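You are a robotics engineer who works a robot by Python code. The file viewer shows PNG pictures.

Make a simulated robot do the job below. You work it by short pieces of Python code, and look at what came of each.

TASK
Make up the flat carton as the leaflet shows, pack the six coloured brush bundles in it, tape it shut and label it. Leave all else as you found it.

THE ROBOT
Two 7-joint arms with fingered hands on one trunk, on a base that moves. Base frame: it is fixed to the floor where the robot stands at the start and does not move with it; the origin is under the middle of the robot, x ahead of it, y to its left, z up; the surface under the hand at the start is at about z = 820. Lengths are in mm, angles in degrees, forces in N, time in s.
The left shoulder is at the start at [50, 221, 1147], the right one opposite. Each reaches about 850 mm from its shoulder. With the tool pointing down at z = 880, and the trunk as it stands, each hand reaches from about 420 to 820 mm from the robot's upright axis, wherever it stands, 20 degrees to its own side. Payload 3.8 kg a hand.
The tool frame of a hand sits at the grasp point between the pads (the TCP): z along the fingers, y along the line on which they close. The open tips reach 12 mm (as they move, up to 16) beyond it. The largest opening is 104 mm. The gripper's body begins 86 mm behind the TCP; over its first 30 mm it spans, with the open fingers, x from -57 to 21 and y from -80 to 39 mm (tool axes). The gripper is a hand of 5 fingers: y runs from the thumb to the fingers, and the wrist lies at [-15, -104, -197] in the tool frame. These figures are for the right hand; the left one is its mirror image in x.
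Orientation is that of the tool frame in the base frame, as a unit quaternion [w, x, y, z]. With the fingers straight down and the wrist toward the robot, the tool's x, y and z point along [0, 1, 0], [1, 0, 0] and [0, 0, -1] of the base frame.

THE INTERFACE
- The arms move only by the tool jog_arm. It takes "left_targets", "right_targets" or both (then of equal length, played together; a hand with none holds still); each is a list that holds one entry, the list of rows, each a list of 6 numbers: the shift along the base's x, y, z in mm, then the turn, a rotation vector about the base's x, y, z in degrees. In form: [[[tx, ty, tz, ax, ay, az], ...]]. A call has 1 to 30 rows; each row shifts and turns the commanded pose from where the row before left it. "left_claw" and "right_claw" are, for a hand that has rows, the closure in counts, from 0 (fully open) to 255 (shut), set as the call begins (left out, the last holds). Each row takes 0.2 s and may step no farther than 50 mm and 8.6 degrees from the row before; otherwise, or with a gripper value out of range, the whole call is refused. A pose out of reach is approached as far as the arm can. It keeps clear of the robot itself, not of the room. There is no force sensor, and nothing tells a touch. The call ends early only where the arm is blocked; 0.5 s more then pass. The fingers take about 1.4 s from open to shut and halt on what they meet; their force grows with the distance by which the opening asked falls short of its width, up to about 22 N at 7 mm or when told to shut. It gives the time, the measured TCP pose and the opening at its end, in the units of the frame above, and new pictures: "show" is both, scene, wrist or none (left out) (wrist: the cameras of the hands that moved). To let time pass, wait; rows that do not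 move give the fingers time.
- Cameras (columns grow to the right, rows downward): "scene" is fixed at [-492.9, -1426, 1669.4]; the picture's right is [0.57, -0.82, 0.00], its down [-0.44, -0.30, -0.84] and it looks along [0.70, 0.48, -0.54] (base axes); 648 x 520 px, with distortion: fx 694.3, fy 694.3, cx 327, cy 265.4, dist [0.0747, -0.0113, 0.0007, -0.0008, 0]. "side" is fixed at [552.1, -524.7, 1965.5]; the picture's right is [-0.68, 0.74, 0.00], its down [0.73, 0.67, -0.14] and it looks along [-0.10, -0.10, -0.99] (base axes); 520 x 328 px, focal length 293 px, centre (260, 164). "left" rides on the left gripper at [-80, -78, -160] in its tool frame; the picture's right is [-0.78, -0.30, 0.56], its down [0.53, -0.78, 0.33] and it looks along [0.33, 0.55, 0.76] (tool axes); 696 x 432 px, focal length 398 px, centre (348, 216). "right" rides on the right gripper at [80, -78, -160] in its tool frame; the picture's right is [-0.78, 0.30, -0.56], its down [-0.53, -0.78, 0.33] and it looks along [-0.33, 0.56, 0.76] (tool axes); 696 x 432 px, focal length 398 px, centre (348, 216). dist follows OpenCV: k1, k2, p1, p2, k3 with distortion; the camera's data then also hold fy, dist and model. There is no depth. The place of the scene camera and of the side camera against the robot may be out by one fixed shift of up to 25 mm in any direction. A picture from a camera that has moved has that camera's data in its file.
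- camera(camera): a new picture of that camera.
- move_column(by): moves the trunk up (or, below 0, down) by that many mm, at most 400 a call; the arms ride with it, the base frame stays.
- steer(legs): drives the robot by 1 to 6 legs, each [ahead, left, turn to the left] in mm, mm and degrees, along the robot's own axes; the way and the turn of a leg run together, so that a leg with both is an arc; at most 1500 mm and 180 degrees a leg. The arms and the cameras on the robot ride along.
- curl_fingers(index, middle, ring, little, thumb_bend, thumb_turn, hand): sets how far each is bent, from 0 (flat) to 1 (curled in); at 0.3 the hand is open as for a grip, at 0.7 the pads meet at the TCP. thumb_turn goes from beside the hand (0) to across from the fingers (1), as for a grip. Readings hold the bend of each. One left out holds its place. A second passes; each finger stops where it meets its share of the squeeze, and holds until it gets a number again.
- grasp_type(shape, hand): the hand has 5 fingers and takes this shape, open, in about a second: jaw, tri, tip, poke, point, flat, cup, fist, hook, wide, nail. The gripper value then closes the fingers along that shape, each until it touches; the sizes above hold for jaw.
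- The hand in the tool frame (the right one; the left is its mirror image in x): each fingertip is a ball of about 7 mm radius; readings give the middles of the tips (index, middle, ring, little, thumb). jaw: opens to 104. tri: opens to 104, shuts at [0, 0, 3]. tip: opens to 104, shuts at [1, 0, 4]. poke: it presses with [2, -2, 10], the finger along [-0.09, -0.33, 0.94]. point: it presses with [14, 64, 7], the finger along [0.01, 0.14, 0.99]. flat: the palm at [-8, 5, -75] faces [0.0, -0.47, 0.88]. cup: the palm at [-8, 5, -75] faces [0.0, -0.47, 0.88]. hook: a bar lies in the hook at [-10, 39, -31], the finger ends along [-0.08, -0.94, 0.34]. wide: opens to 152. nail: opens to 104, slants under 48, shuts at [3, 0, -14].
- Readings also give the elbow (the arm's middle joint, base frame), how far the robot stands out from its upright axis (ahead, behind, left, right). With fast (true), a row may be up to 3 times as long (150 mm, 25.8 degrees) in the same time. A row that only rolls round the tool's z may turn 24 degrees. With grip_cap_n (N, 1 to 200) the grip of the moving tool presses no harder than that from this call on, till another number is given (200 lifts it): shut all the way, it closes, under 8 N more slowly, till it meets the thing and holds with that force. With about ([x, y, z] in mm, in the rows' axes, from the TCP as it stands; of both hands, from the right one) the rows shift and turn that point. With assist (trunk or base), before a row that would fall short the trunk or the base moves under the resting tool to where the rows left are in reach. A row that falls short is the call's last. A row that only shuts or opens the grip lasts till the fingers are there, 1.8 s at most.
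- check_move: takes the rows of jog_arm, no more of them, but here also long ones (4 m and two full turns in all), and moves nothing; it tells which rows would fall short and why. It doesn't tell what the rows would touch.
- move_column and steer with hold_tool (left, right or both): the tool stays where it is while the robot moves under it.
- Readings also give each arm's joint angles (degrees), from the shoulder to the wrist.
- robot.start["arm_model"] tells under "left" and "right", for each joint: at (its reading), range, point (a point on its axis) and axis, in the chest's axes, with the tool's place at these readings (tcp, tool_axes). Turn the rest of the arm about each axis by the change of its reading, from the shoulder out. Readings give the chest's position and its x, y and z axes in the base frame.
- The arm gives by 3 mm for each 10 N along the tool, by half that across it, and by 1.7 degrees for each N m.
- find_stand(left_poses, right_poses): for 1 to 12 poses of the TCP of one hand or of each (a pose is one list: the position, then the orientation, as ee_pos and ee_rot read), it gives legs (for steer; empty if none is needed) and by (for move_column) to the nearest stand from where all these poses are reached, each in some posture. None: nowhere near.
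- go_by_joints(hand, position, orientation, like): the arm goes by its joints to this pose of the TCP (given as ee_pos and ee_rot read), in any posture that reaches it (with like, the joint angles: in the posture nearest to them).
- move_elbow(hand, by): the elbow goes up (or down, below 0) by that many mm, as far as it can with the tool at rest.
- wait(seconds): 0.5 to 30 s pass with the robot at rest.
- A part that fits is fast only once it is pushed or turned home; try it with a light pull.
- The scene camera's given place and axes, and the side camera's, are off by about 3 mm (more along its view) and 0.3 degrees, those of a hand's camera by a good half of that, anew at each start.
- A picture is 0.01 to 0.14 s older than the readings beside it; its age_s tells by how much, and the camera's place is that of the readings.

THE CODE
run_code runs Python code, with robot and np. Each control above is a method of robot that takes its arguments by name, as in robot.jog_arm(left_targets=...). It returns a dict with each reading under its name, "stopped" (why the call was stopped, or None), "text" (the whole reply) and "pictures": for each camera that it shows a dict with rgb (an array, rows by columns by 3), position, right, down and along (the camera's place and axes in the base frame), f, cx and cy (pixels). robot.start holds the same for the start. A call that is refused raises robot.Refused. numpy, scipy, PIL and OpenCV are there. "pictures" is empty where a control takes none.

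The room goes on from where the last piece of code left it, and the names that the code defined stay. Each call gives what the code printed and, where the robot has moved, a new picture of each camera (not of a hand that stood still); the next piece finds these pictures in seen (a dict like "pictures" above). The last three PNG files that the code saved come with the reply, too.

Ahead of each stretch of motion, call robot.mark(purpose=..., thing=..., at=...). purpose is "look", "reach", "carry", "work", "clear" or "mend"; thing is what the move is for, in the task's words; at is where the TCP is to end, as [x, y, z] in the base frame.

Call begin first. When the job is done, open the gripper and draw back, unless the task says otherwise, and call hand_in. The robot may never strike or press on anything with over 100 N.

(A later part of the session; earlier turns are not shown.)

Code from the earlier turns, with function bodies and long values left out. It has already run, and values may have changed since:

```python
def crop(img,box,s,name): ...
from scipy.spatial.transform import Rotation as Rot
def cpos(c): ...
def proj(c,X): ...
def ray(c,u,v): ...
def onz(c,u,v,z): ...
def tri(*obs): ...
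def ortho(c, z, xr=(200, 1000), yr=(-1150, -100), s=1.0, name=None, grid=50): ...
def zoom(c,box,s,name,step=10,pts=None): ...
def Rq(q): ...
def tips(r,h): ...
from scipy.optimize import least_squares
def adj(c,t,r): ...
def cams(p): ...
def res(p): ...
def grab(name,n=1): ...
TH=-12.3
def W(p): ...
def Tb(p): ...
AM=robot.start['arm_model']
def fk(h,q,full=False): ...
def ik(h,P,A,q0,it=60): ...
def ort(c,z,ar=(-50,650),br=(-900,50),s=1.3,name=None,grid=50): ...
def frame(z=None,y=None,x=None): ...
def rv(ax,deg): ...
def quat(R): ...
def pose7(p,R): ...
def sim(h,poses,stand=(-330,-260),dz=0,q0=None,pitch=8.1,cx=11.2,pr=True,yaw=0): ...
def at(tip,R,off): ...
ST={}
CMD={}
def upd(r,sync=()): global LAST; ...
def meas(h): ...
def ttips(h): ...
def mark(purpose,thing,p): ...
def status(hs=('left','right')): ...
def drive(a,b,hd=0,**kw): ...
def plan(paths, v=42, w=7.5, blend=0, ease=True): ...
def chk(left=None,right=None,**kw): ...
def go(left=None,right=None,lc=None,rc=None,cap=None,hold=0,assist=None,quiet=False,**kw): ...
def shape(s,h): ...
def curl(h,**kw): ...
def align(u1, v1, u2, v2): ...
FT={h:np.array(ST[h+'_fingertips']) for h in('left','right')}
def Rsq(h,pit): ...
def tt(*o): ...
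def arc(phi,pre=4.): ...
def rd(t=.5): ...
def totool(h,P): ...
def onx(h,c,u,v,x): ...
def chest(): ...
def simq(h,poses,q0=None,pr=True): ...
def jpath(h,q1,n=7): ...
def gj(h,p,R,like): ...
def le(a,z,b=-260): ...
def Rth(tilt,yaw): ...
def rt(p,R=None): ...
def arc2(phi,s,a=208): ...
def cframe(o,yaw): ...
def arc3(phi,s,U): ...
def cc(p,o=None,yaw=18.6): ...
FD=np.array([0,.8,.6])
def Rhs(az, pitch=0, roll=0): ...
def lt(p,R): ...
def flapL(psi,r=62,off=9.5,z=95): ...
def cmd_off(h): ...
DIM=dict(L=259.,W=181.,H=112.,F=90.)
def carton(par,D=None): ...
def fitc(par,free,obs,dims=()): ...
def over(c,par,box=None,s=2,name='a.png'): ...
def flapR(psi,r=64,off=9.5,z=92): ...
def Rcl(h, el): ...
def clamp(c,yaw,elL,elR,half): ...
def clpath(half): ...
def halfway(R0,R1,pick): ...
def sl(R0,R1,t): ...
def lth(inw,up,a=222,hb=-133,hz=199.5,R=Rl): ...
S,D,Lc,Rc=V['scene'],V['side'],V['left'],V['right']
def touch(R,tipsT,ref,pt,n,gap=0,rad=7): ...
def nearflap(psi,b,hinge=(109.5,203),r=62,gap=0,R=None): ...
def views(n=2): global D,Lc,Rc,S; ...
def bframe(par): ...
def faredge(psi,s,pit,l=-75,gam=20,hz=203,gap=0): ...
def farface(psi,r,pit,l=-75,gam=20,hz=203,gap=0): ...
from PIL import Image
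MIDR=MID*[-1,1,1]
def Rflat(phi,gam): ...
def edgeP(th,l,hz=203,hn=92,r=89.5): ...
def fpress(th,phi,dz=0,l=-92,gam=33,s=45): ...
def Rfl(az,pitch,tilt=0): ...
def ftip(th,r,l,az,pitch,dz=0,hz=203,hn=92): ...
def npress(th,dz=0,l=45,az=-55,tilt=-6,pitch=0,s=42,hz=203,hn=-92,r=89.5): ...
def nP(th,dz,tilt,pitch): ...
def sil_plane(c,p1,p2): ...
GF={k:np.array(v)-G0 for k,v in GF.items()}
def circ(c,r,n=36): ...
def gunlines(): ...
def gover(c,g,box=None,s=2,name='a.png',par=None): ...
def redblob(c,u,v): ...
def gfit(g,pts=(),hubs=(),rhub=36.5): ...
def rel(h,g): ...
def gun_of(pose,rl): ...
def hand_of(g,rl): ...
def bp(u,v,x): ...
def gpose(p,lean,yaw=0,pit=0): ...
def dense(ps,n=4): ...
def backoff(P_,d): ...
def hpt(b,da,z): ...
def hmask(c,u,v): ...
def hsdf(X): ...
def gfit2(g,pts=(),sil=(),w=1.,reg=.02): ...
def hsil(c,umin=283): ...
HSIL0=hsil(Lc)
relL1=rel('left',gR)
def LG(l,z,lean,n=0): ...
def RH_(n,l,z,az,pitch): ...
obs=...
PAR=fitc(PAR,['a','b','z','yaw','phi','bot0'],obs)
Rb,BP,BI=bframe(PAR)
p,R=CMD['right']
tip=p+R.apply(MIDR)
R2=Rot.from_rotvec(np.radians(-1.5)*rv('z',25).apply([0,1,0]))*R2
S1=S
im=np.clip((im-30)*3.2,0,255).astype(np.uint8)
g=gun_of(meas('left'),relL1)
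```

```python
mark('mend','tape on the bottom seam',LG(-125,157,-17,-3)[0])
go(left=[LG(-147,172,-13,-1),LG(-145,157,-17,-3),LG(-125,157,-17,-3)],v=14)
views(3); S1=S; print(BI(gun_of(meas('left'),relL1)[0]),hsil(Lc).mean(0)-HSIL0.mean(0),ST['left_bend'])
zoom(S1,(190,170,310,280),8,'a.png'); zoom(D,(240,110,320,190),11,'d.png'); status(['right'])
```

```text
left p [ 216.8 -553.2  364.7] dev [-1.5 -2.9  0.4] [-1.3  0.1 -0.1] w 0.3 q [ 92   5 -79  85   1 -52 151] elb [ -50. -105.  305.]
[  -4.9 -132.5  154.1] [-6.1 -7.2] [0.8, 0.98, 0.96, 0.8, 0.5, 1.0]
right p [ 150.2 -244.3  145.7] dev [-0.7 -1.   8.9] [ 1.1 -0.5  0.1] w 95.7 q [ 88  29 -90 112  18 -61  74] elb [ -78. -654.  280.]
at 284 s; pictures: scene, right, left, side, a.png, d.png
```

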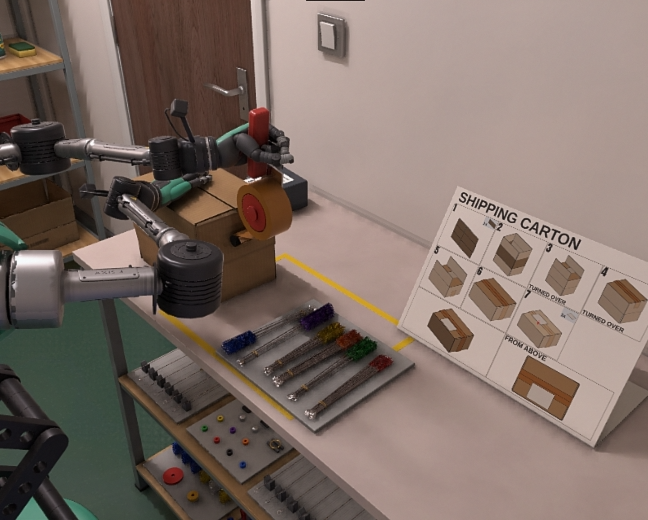

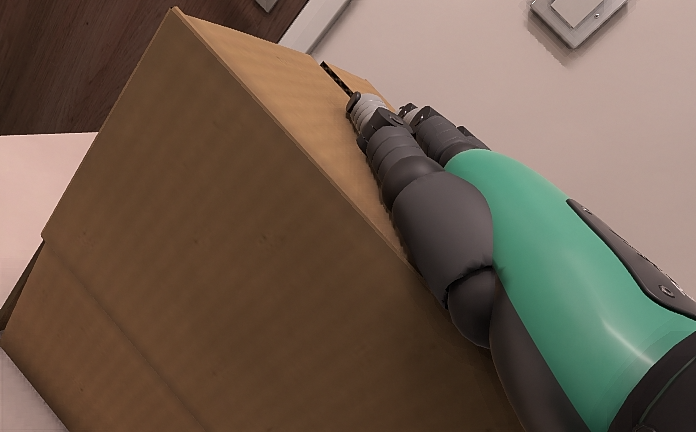

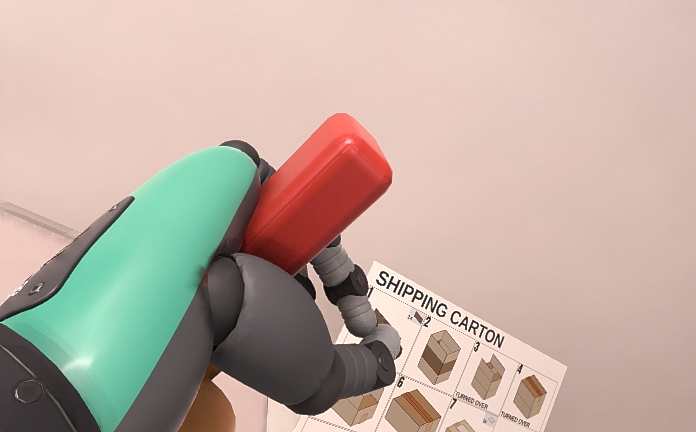

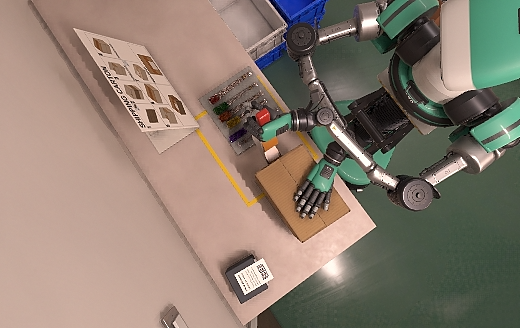

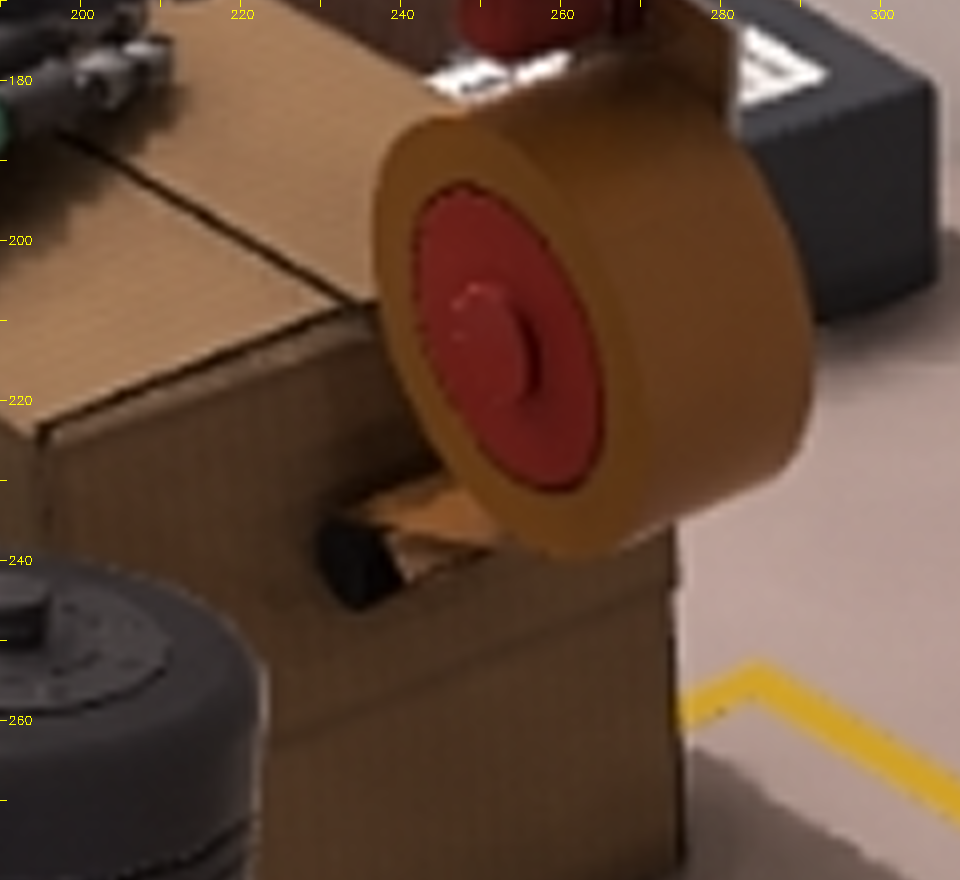

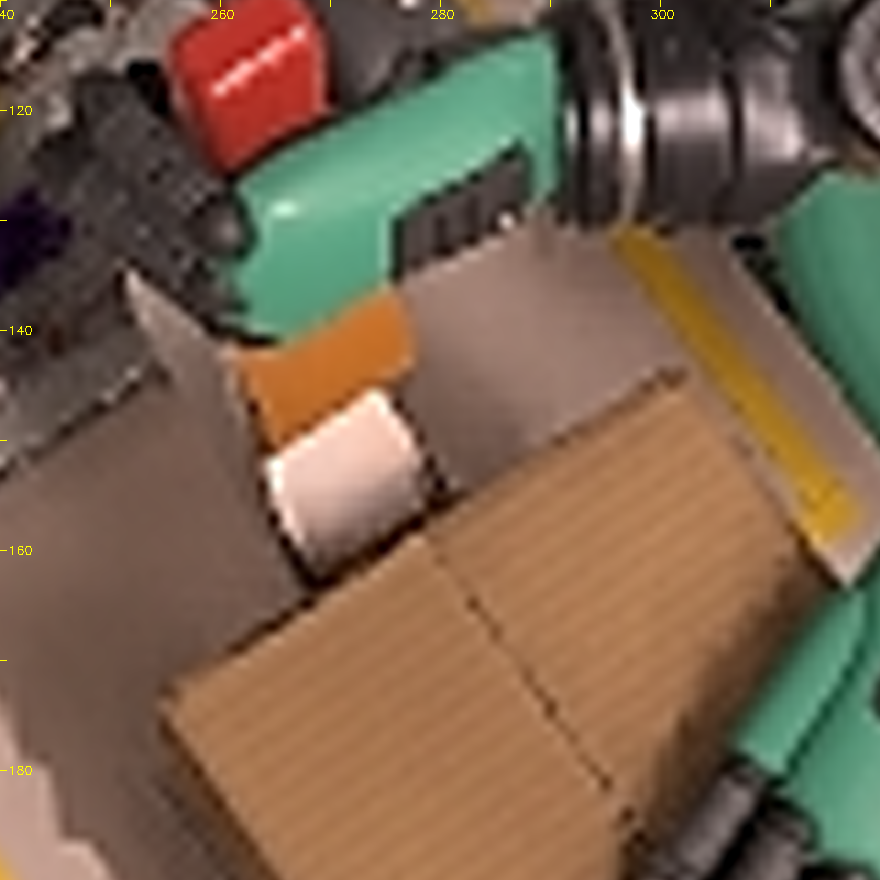

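```python
mark('work','tape on the bottom seam',LG(-124,187,-17,-3)[0])
go(left=[LG(-124,187,-17,-3)],v=10)
views(6); print(BI(gun_of(meas('left'),relL1)[0]),hsil(Lc).mean(0)-HSIL0.mean(0),ST['left_bend'])
im=zoom(S,(190,170,310,280),8,None).astype(float); Image.fromarray(np.clip((im-20)*2.2,0,255).astype(np.uint8)).save('s.png'); zoom(D,(240,110,320,190),11,'d.png'); status(['right'])
```

```text
left p [ 218.  -550.3  396.1] dev [-0.3 -0.9  1.8] [-1.3  0.2  0.1] w 0.3 q [ 95   5 -77  84   5 -52 148] elb [ -49. -105.  321.]
[  -4.3 -129.8  185.4] [-7.6 -9.8] [0.8, 0.99, 0.97, 0.8, 0.5, 1.0]
right p [ 149.8 -243.9  145.9] dev [-1.1 -0.6  9.1] [ 1.1 -0.5  0.2] w 95.7 q [ 88  29 -90 112  18 -61  75] elb [ -80. -657.  282.]
at 285 s; pictures: scene, left, side, s.png, d.png
```

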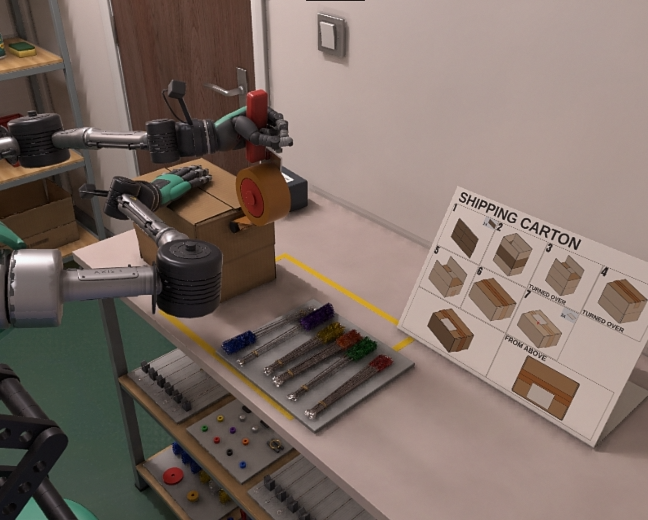

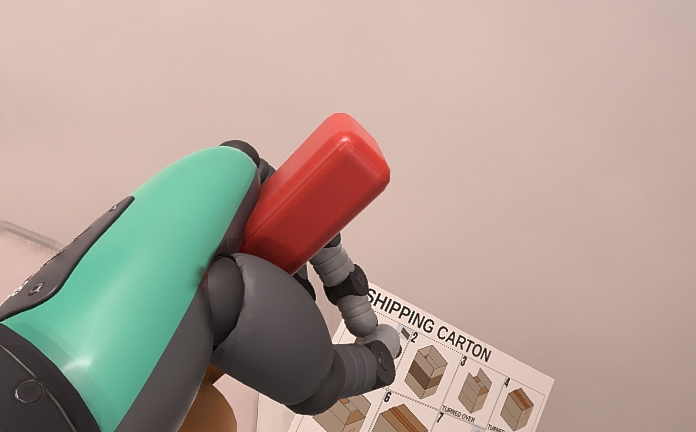

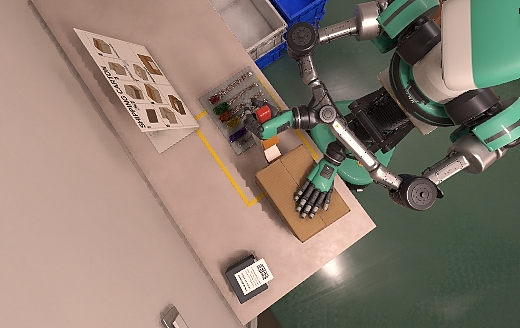

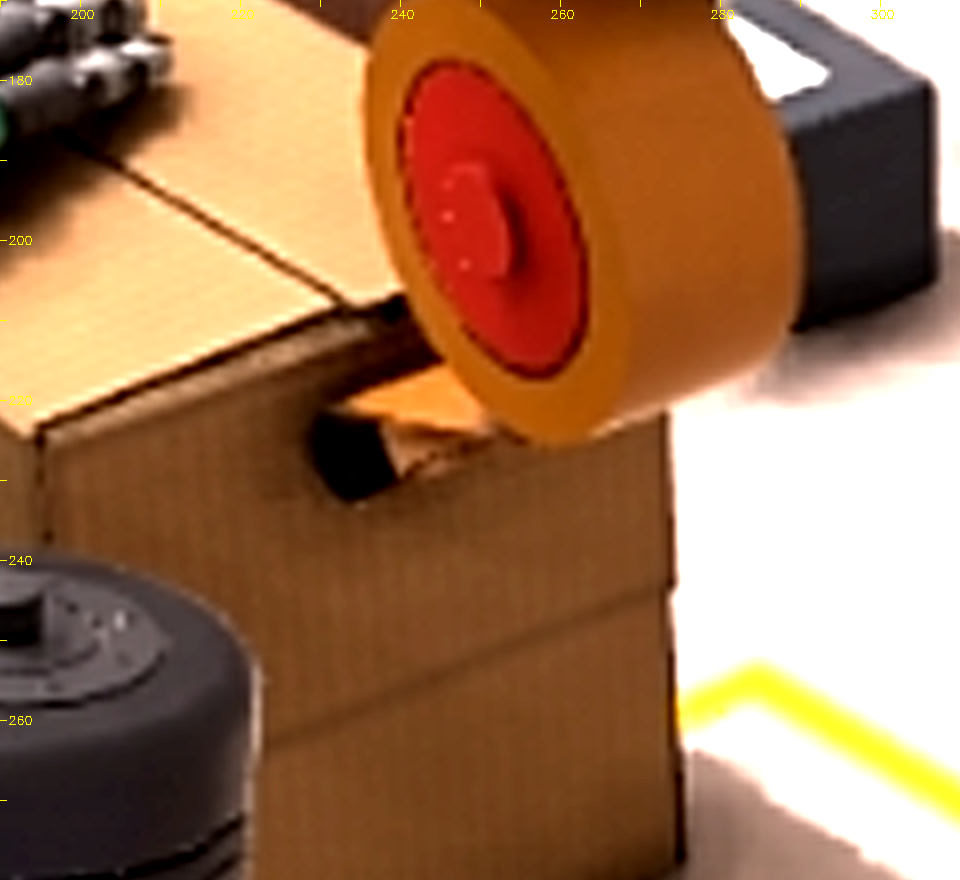

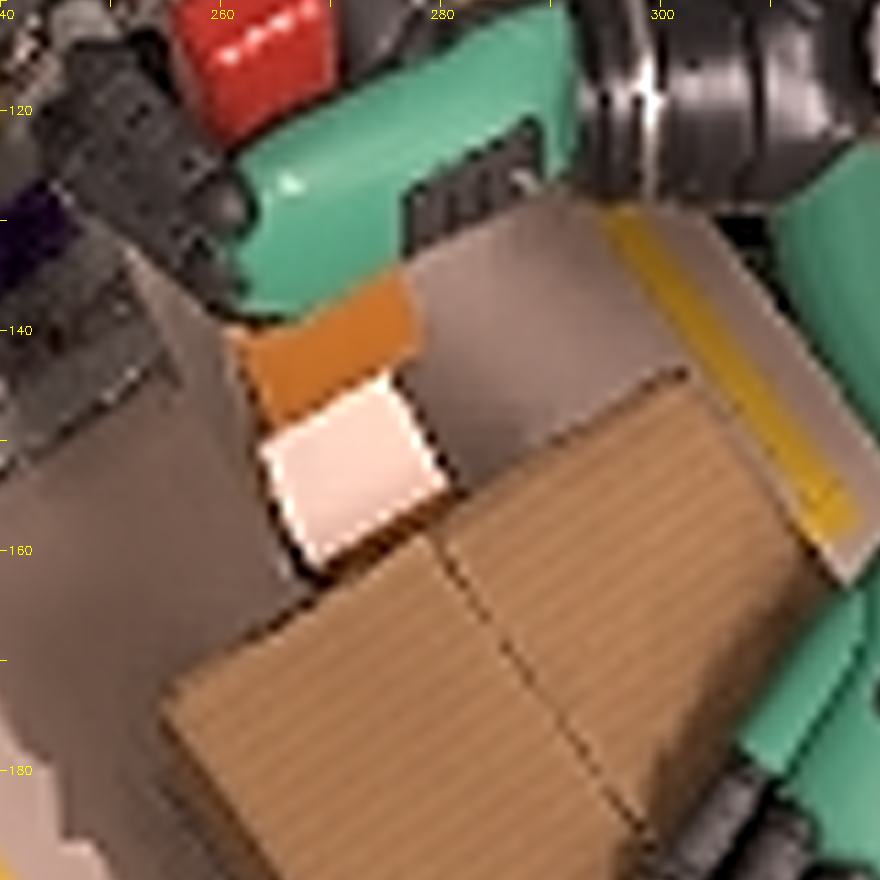

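```python
for lean in(-45,-55,-65):
    P_=LG(-135,157,lean,-3); print(lean,'wrist',(P_[0]+P_[1].apply([15,-104,-197])).round(),'cam',(P_[0]+P_[1].apply([-80,-78,-160])).round())
    chk(left=[LG(-160,180,-20,-3),P_])
def arm_pts(h,q=None):
    pc,Rc_=chest(); pts=fk(h,np.array(ST[h+'_joint angles'] if q is None else q),True)[2]; return (Rc_.apply(pts)+pc)
print(arm_pts('left').round(),arm_pts('right').round())
```

```text
-45 wrist [  42. -517.  329.] cam [  68. -602.  386.]
6 rows: every row is in reach
left fingertips at the last pose, as now bent (base frame): [[371.0, -804.0, 1090.0], [372.0, -761.0, 1109.0], [370.0, -751.0, 1098.0], [381.0, -771.0, 1072.0], [366.0, -812.0, 1080.0]]
-55 wrist [  42. -546.  308.] cam [  68. -639.  349.]
7 rows: left hand would fall short: row 7 (row 7: joint 2 at its end (1 is at the shoulder); short by 4.0 mm and 1.0 degrees; the last pose is in reach with the trunk moved by -100.0 mm; with assist the robot looks for a place from which the rows are in reach)
left fingertips at the last pose, as now bent (base frame): [[368.0, -819.0, 1048.0], [368.0, -781.0, 1075.0], [366.0, -769.0, 1065.0], [378.0, -785.0, 1036.0], [363.0, -826.0, 1036.0]]
-65 wrist [  42. -570.  281.] cam [  68. -669.  306.]
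9 rows: left hand would fall short: row 8, 9 (row 8: the arm would meet the other arm; short by 23.0 mm and 5.0 degrees; no clear posture reaches the last pose from here; it does with the base 100.0 mm ahead and 0.0 to the left and the trunk moved by -150.0; with assist the robot looks for a place from which the rows are in reach)
left fingertips at the last pose, as now bent (base frame): [[366.0, -827.0, 1004.0], [365.0, -794.0, 1037.0], [364.0, -781.0, 1029.0], [377.0, -791.0, 998.0], [362.0, -832.0, 991.0]]
[[-344. -168.  329.]
 [-344.  -99.  329.]
 [-256.  -92.  324.]
 [ -50. -105.  320.]
 [  -1. -201.  340.]
 [  41. -414.  388.]
 [  90. -440.  389.]] [[-346. -472.  328.]
 [-346. -541.  329.]
 [-271. -583.  316.]
 [ -81. -657.  283.]
 [ -40. -556.  275.]
 [ -14. -334.  270.]
 [  31. -313.  247.]]
at 285 s; pictures: scene, side
```

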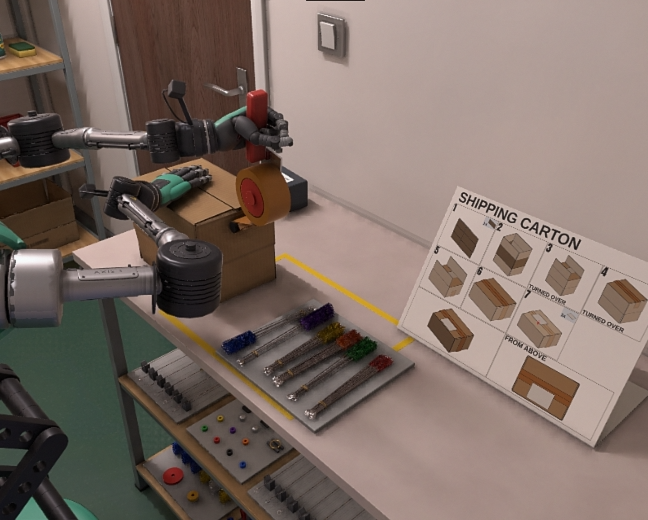

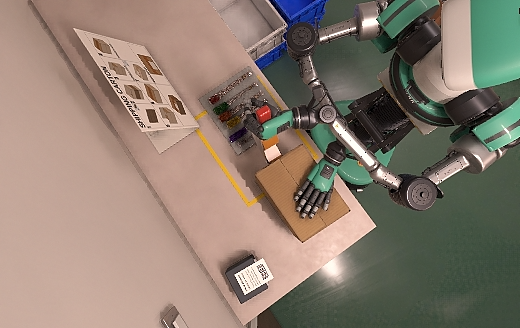

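```python
import inspect
status()
views(1)
print(GF)
from PIL import Image
Image.fromarray(S['rgb']).resize((1296,1040),Image.LANCZOS).save('s.png')
Image.fromarray(Lc['rgb']).resize((1392,864),Image.LANCZOS).save('l.png')
Image.fromarray(Rc['rgb']).resize((1392,864),Image.LANCZOS).save('r.png')
```

```text
left p [ 218.  -550.3  396.1] dev [-0.3 -0.9  1.8] [-1.3  0.2  0.1] w 0.3 q [ 95   5 -77  84   5 -52 148] elb [ -49. -105.  321.]
right p [ 149.8 -243.9  145.9] dev [-1.1 -0.6  9.1] [ 1.1 -0.5  0.2] w 95.7 q [ 88  29 -90 112  18 -61  75] elb [ -80. -657.  282.]
{'knob': array([ -56.3, -106.4,   28.5]), 'plate': array([ -67.9, -182.3,  -25.9]), 'neck': array([ -44. , -178.9,  -10.8]), 'roller': array([ 0. ,  0. , 24.8]), 'btop': array([-25.5, -12.6,  25.1]), 'bbot': array([-25.3, -12.8, -23.7]), 'broot': array([-14.8, -19.2,  24.1]), 'hend': array([ -23.9, -296.6,    1. ])}
at 285 s; pictures: s.png, l.png, r.png
```

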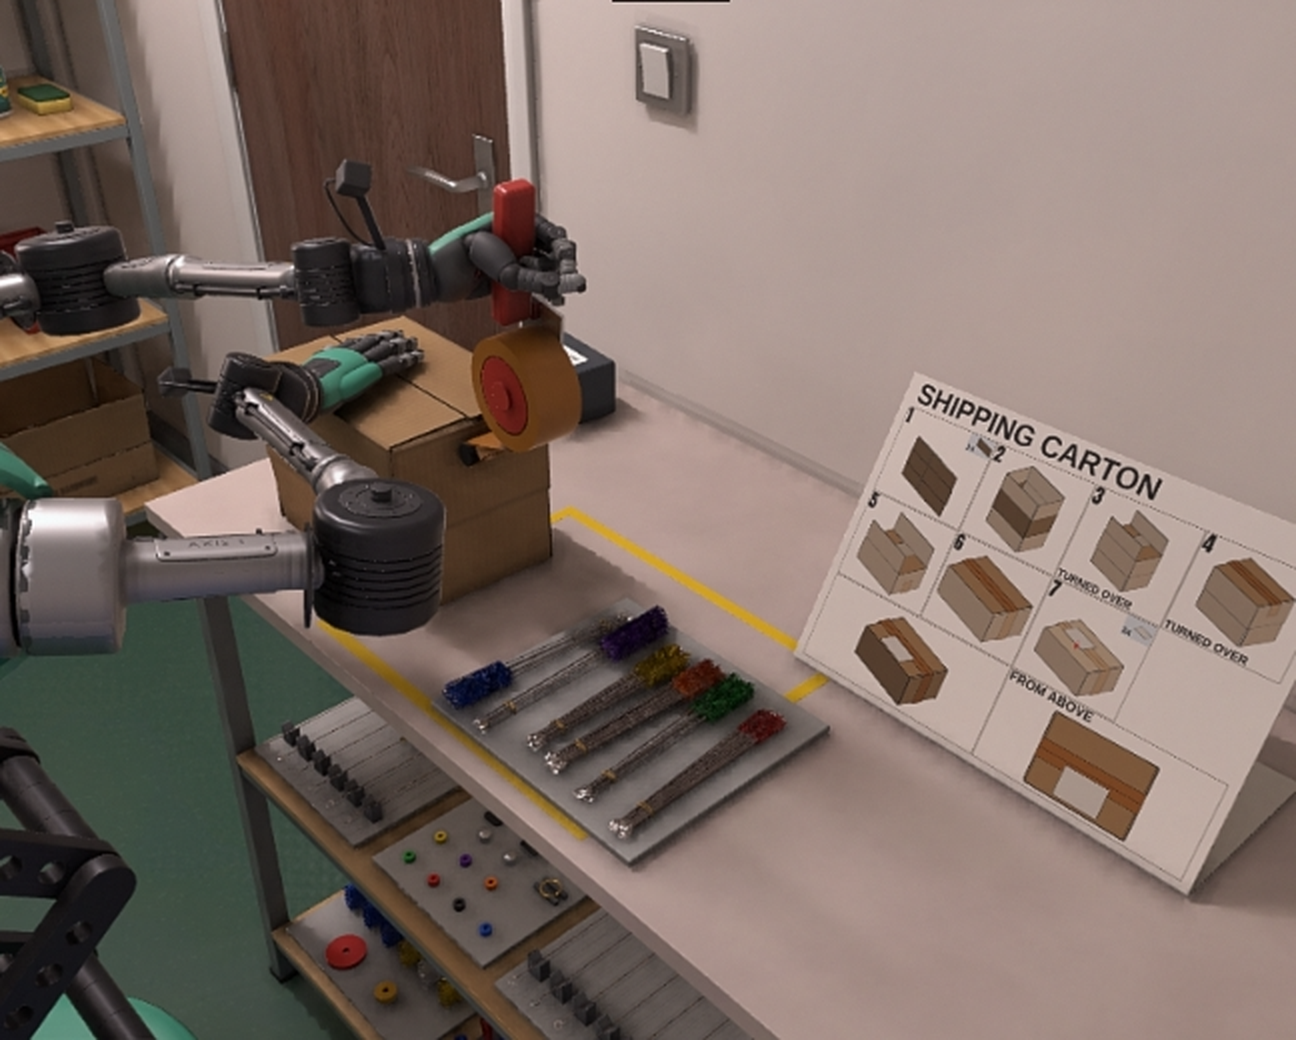

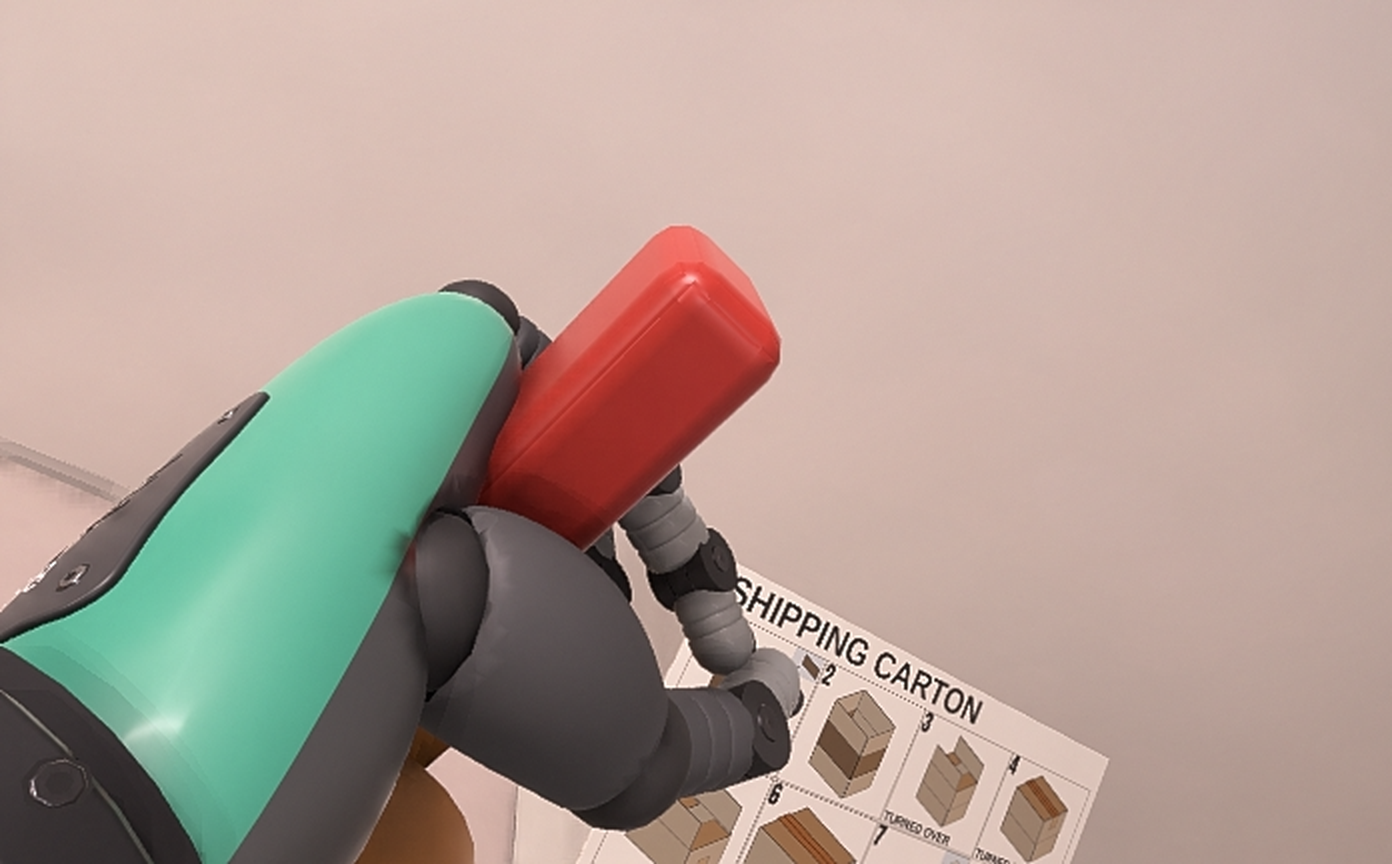

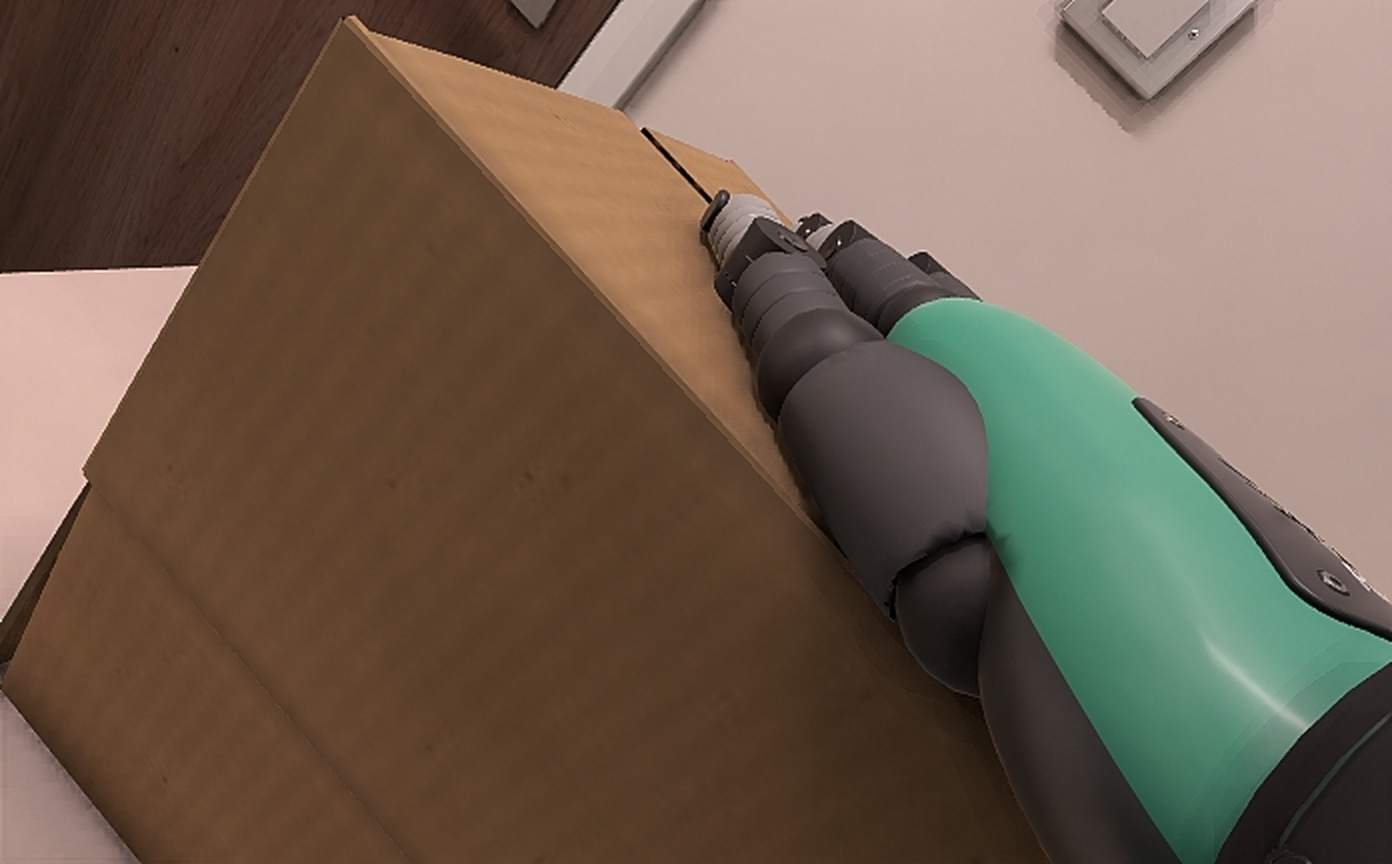

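```python
views(6)
zoom(S,(200,140,320,260),9,'a.png')
Image.fromarray(D['rgb']).resize((1560,984),Image.LANCZOS).save('d.png')
print(relL1, PAR, DIM)
```

```text
(array([ 233.3,  -20.5, -112.4]), Rotation.from_matrix(array([[-0. ,  1. , -0.1],
                            [ 0.4, -0.1, -0.9],
                            [-0.9, -0.1, -0.4]]))) {'a': np.float64(186.4406387139604), 'b': np.float64(-272.6817415303715), 'z': 145.5, 'pitch': np.float64(90.17372176540435), 'phi': np.float64(87.8893748870286), 'lft0': np.float64(90.00905023490778), 'rgt0': np.float64(95.4195789708485), 'top0': 90, 'yaw': np.float64(0.23593115267051323), 'bot0': 90} {'L': 265.0, 'W': 184.0, 'H': 114.0, 'F': 89.5}
at 285 s; pictures: a.png, d.png
```

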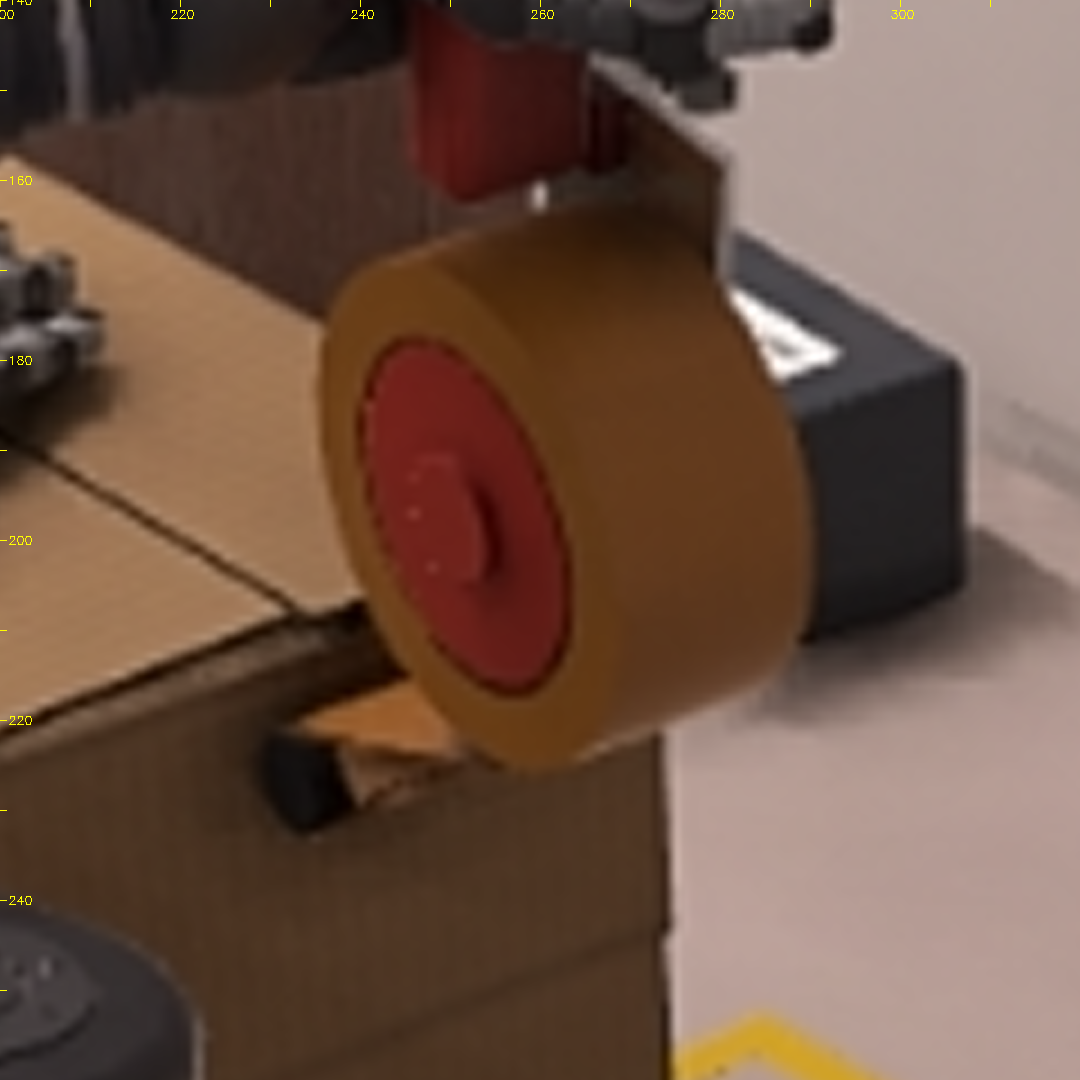

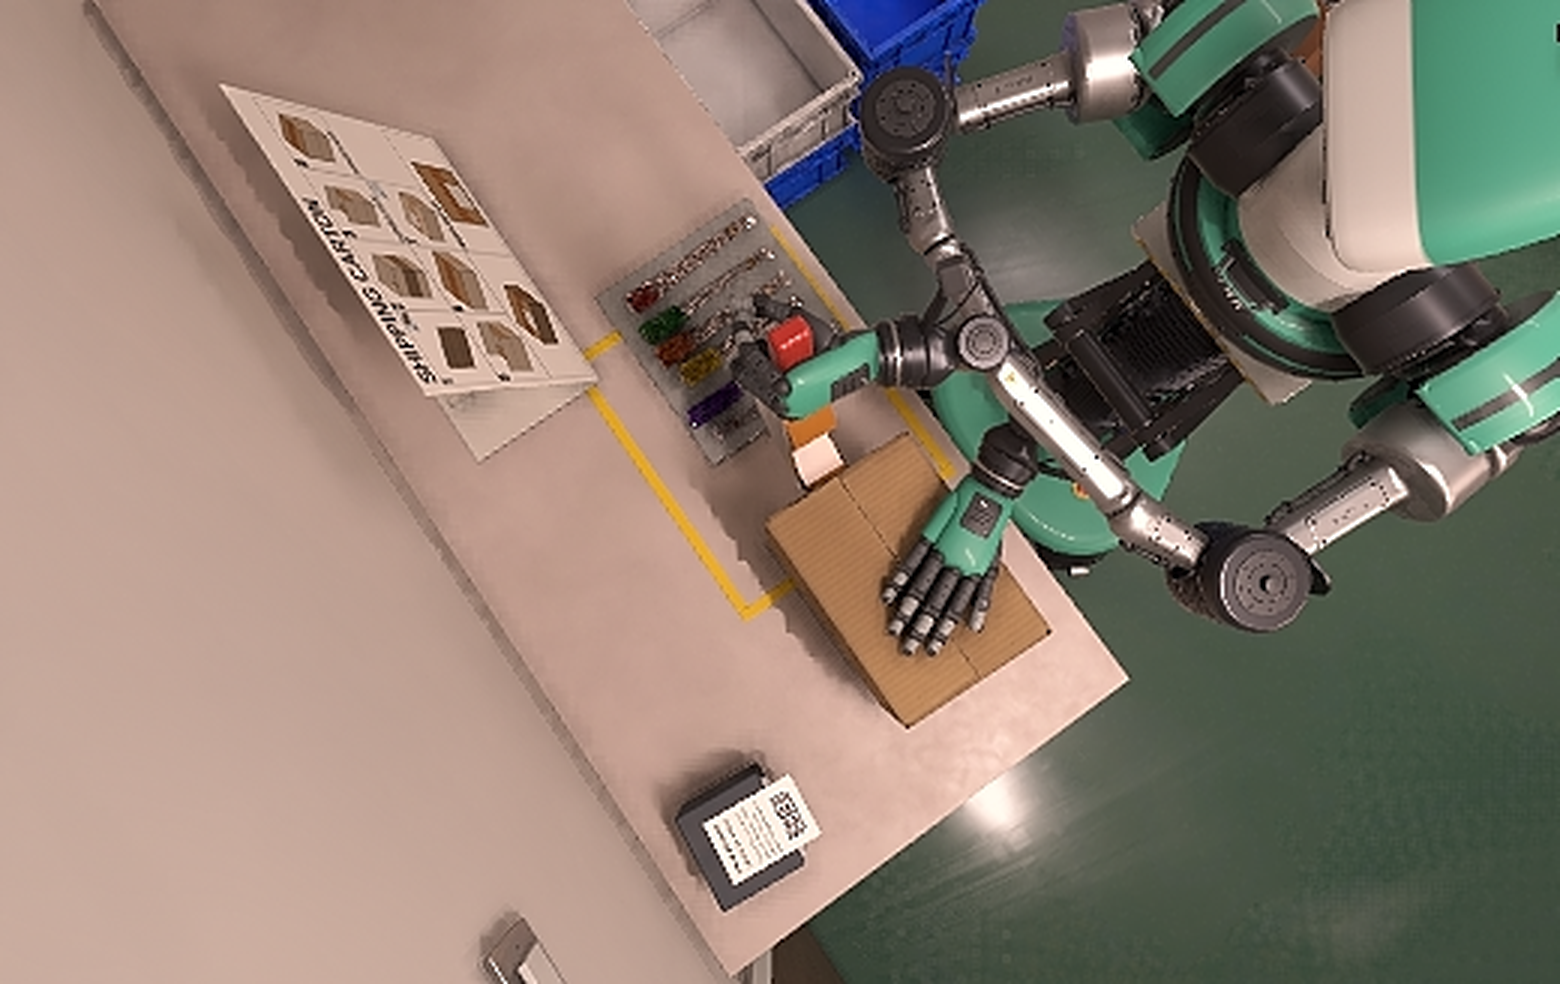

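```python
print({h:np.round(AM[h]['range']).tolist() for h in('left','right')})
print(np.round(arm_pts('left')),np.round(arm_pts('right')))
print(chest()[0],chest()[1].as_euler('zyx',degrees=True))
for ln in(-17,-45,-55,-65,-75):
    p,R=LG(-140,165,ln,-3); print(ln,p.round(),'wrist',(p+R.apply([15,-104,-197])).round(),'cam',(p+R.apply([-80,-78,-160])).round())
print(ST.keys())
print({k:v for k,v in ST.items() if 'out' in k or 'stand' in k})
```

```text
{'left': [[-66.0, 170.0], [-23.0, 147.0], [-147.0, 147.0], [2.0, 144.0], [-164.0, 164.0], [-115.0, 115.0], [-172.0, 172.0]], 'right': [[-66.0, 170.0], [-23.0, 147.0], [-147.0, 147.0], [2.0, 144.0], [-164.0, 164.0], [-115.0, 115.0], [-172.0, 172.0]]}
[[-344. -168.  329.]
 [-344.  -99.  329.]
 [-256.  -92.  324.]
 [ -50. -105.  320.]
 [  -1. -201.  340.]
 [  41. -414.  388.]
 [  90. -440.  389.]] [[-346. -472.  328.]
 [-346. -541.  329.]
 [-271. -583.  316.]
 [ -81. -657.  283.]
 [ -40. -556.  275.]
 [ -14. -334.  270.]
 [  31. -313.  247.]]
[-384.4 -319.9  333.9] [-0.4  7.9  0.1]
-17 [ 218. -565.  372.] wrist [  42. -429.  368.] cam [  68. -476.  458.]
-45 [ 219. -645.  276.] wrist [  42. -522.  337.] cam [  68. -607.  394.]
-55 [ 219. -661.  234.] wrist [  42. -551.  316.] cam [  68. -644.  357.]
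-65 [ 219. -669.  190.] wrist [  42. -575.  289.] cam [  68. -674.  314.]
-75 [ 219. -669.  145.] wrist [  42. -594.  260.] cam [  68. -696.  267.]
dict_keys(['stopped', 'time_s', 'left_ee_pos', 'left_ee_rot', 'left_gripper_width', 'left_shape', 'left_bend', 'left_fingertips', 'left_joint angles', 'left_elbow', 'right_ee_pos', 'right_ee_rot', 'right_gripper_width', 'right_shape', 'right_bend', 'right_fingertips', 'right_joint angles', 'right_elbow', 'trunk travel left (down, up)', 'robot x, y, heading', 'stands out', 'chest position', 'chest axes', 'arm_model', "left joints allow a turn about the tool's z of", "right joints allow a turn about the tool's z of", 'taken'])
{'stands out': [633.0, 378.0, 345.0, 389.0], "left joints allow a turn about the tool's z of": [60.0, -120.0], "right joints allow a turn about the tool's z of": [40.0, -40.0]}
at 285 s; pictures: none, as the robot has not moved
```

```python
def ikz(h,p,R,ez,stand=None,dz=0,yaw=0,q0=None):
    pc,Rc_=chest()
    if stand is not None:
        x,y,t=ST['robot x, y, heading']; s0=Tb([x,y,0]); Rz=rv('z',yaw-(t-TH))
        pc=np.r_[stand,0]+Rz.apply(pc-np.r_[s0[:2],0]); Rc_=Rz*Rc_
    pc=pc+[0,0,dz]; lo,hi=np.array(AM[h]['range']).T
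    def res(q):
        P,A,pts,_=fk(h,q,True)
        return np.r_[Rc_.apply(P)+pc-p,300*(Rot.from_matrix(Rc_.as_matrix()@A)*R.inv()).as_rotvec(),.02*((Rc_.apply(pts[3])+pc)[2]-ez)]
    s=least_squares(res,np.clip(np.array(ST[h+'_joint angles'] if q0 is None else q0,float),lo+1.1,hi-1.1),bounds=(lo+1,hi-1))
    pts=Rc_.apply(fk(h,s.x,True)[2])+pc
    return s.x,np.linalg.norm(s.fun[:6]),pts
def segd(A,B):
    def smp(P): return np.vstack([np.linspace(P[i],P[i+1],14) for i in range(1,6)])
    a,b=smp(A),smp(B); return np.linalg.norm(a[:,None]-b[None],axis=2).min()
pr,Rr_=meas('right')
for st,dz in[((-393,-320),0),((-393,-400),0),((-340,-400),0),((-393,-450),0),((-393,-400),-80),((-340,-320),-100)]:
    print('stand',st,dz)
    RR=[]
    for ez in(280,200,130,60):
        q,e,P=ikz('right',pr,Rr_,ez,st,dz); RR.append(P); print('  R',np.round(q).astype(int),'e%.0f'%e,P[3].round())
    for ez in(320,400,460):
        q,e,P=ikz('left',*LG(-140,170,-65,-3),ez,st,dz); print('  L',np.round(q).astype(int),'e%.0f'%e,P[3].round(),'d',[round(segd(P,x)) for x in RR])
print('now',segd(arm_pts('left'),arm_pts('right')))
```

```text
stand (-393, -320) 0
  R [ 88  29 -90 112  18 -61  74] e0 [ -80. -657.  280.]
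  R [ 68  26 -70 112  13 -65  57] e0 [-102. -644.  200.]
  R [ 50  17 -53 112   7 -68  39] e0 [-138. -604.  130.]
  R [ 26 -11 -30 112  -7 -68   3] e0 [-232. -471.   67.]
  L [ 92 -22 -90  52  18 -53 106] e31 [ -87. -235.  304.] d [26, 30, 30, 30]
  L [ 92 -22 -90  52  18 -53 106] e31 [ -87. -235.  304.] d [27, 31, 31, 31]
  L [ 92 -22 -90  52  18 -53 107] e31 [ -87. -235.  304.] d [27, 31, 31, 31]
stand (-393, -400) 0
  R [ 88  14 -90 101  17 -64  76] e0 [ -58. -660.  280.]
  R [ 70  11 -73 101   9 -68  59] e0 [ -82. -648.  200.]
  R [ 52   3 -56 101  -1 -69  40] e0 [-129. -609.  130.]
  R [ 30 -18 -37 101 -16 -65  11] e0 [-219. -513.   86.]
  L [ 97 -11 -95  65  22 -57 110] e0 [ -65. -264.  320.] d [40, 44, 44, 44]
  L [ 116  -17 -119   65   41  -48  129] e0 [ -83. -289.  400.] d [63, 105, 115, 115]
  L [ 124  -22 -129   65   49  -42  137] e0 [-101. -309.  426.] d [64, 113, 140, 141]
stand (-340, -400) 0
  R [ 89  14 -92 110  16 -73  80] e0 [  -6. -664.  280.]
  R [ 70  13 -77 110   7 -76  64] e0 [ -30. -656.  200.]
  R [ 53   6 -63 110  -3 -76  47] e0 [ -76. -626.  130.]
  R [ 24 -16 -43 110 -20 -70  14] e0 [-195. -521.   70.]
  L [ 97  -9 -94  78  20 -67 114] e0 [  -8. -250.  320.] d [36, 53, 53, 53]
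  L [ 115  -13 -112   78   35  -59  131] e0 [ -23. -270.  400.] d [38, 96, 111, 111]
  L [ 131  -22 -128   78   48  -48  146] e0 [ -64. -309.  458.] d [38, 96, 153, 158]
stand (-393, -450) 0
  R [ 88   4 -90  91  18 -65  76] e0 [ -55. -661.  280.]
  R [ 70   1 -73  91   6 -68  58] e0 [ -82. -649.  200.]
  R [ 51  -8 -55  91  -7 -68  37] e0 [-139. -604.  130.]
  R [ 35 -22 -41  91 -20 -64  18] e0 [-206. -543.  104.]
  L [ 97  -1 -94  78  21 -59 111] e0 [ -54. -261.  320.] d [42, 43, 43, 43]
  L [ 115   -5 -115   78   33  -51  129] e0 [ -66. -282.  400.] d [64, 106, 110, 110]
  L [ 131  -16 -134   78   44  -41  148] e0 [-104. -330.  460.] d [65, 118, 161, 166]
stand (-393, -400) -80
  R [104  14 -93 101  32 -64  77] e0 [ -56. -661.  280.]
  R [ 87  12 -76 101  24 -71  63] e0 [ -57. -653.  200.]
  R [ 71   6 -62 101  14 -76  48] e0 [ -76. -625.  130.]
  R [ 53  -8 -45 101  -1 -79  27] e0 [-128. -560.   60.]
  L [ 114  -12 -101   65   41  -55  111] e0 [ -76. -268.  320.] d [41, 53, 53, 53]
  L [ 135  -22 -129   65   65  -38  128] e0 [-126. -309.  393.] d [52, 95, 126, 131]
  L [ 135  -22 -129   65   65  -38  128] e0 [-126. -309.  393.] d [52, 95, 126, 131]
stand (-340, -320) -100
  R [109  31 -93 123  36 -68  80] e0 [ -30. -663.  280.]
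  R [ 90  29 -76 123  30 -76  67] e0 [ -23. -656.  200.]
  R [ 74  23 -62 123  23 -82  54] e0 [ -31. -632.  130.]
  R [ 59  13 -49 123  13 -87  38] e0 [ -55. -584.   60.]
  L [109 -22 -90  59  34 -63 106] e17 [ -37. -235.  277.] d [21, 21, 21, 21]
  L [109 -22 -90  59  34 -63 107] e17 [ -37. -235.  278.] d [21, 21, 21, 21]
  L [109 -22 -90  59  34 -63 107] e17 [ -38. -235.  278.] d [21, 21, 21, 21]
now 104.1006718380155
at 285 s; pictures: none, as the robot has not moved
```

```python
st=(-393,-430)
q=None
for l,z,ln,ez in[(-160,165,-17,400),(-160,165,-45,440),(-140,170,-65,440),(-140,205,-60,440),(-135,215,-20,400),(-120,210,15,350),(0,210,20,250),(120,210,25,200),(145,205,60,150),(140,140,90,100),(140,140,105,100),(150,130,38,150)]:
    q,e,P=ikz('left',*LG(l,z,ln,-3),ez,st,0,q0=q); print((l,z,ln),np.round(q).astype(int),'e%.0f'%e,'elb',P[3].round(),'wr',P[5].round())
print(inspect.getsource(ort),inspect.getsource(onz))
for uv,z in[((311,130),-560),((315,104),-560),((283,50),-500),((256,66),-700),((287,27),-350),((250,58),-350)]:
    print(uv,z,np.round(onz(D,*uv,z)))
zoom(D,(220,0,420,220),5,'a.png')
```

```text
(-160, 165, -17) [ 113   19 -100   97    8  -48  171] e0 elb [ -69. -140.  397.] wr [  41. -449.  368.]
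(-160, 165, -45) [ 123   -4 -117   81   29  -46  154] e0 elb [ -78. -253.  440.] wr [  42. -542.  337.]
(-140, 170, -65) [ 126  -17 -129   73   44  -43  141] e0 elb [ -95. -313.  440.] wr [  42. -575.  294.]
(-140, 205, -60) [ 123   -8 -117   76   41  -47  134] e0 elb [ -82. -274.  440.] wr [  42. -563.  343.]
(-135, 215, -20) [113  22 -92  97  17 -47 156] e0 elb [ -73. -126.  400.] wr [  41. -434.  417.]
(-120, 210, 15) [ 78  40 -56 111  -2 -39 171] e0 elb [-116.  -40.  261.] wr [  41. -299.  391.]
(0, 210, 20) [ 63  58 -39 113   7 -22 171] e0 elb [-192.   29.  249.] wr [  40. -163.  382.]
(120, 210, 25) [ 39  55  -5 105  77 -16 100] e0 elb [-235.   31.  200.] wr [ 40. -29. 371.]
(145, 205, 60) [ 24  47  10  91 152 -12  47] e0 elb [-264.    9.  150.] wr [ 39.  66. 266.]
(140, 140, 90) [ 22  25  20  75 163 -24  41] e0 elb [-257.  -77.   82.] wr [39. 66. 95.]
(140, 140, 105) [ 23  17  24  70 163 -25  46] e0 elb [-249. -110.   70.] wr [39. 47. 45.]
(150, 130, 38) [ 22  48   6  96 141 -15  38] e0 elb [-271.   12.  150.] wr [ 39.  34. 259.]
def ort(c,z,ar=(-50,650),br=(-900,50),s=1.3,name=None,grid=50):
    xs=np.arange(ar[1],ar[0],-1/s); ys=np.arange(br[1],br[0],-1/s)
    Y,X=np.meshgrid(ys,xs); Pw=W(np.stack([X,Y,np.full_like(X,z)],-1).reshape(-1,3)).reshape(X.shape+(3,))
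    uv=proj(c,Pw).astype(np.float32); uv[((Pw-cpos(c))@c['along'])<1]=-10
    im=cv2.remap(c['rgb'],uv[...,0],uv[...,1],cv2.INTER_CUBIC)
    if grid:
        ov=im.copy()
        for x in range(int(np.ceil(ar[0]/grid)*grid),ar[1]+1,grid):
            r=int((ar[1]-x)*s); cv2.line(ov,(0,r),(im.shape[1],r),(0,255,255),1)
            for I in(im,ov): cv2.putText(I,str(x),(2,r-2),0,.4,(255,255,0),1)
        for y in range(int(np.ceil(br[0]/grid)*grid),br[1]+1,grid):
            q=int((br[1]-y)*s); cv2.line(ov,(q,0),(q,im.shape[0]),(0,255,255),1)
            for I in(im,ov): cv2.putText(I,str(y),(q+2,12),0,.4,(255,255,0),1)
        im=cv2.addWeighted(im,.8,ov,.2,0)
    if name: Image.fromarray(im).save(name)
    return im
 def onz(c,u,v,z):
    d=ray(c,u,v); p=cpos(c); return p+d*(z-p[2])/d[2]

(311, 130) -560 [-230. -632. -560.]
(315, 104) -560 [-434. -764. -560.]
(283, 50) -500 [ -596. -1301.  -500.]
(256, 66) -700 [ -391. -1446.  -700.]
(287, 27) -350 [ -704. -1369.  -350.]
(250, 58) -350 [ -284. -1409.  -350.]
at 285 s; pictures: a.png
```

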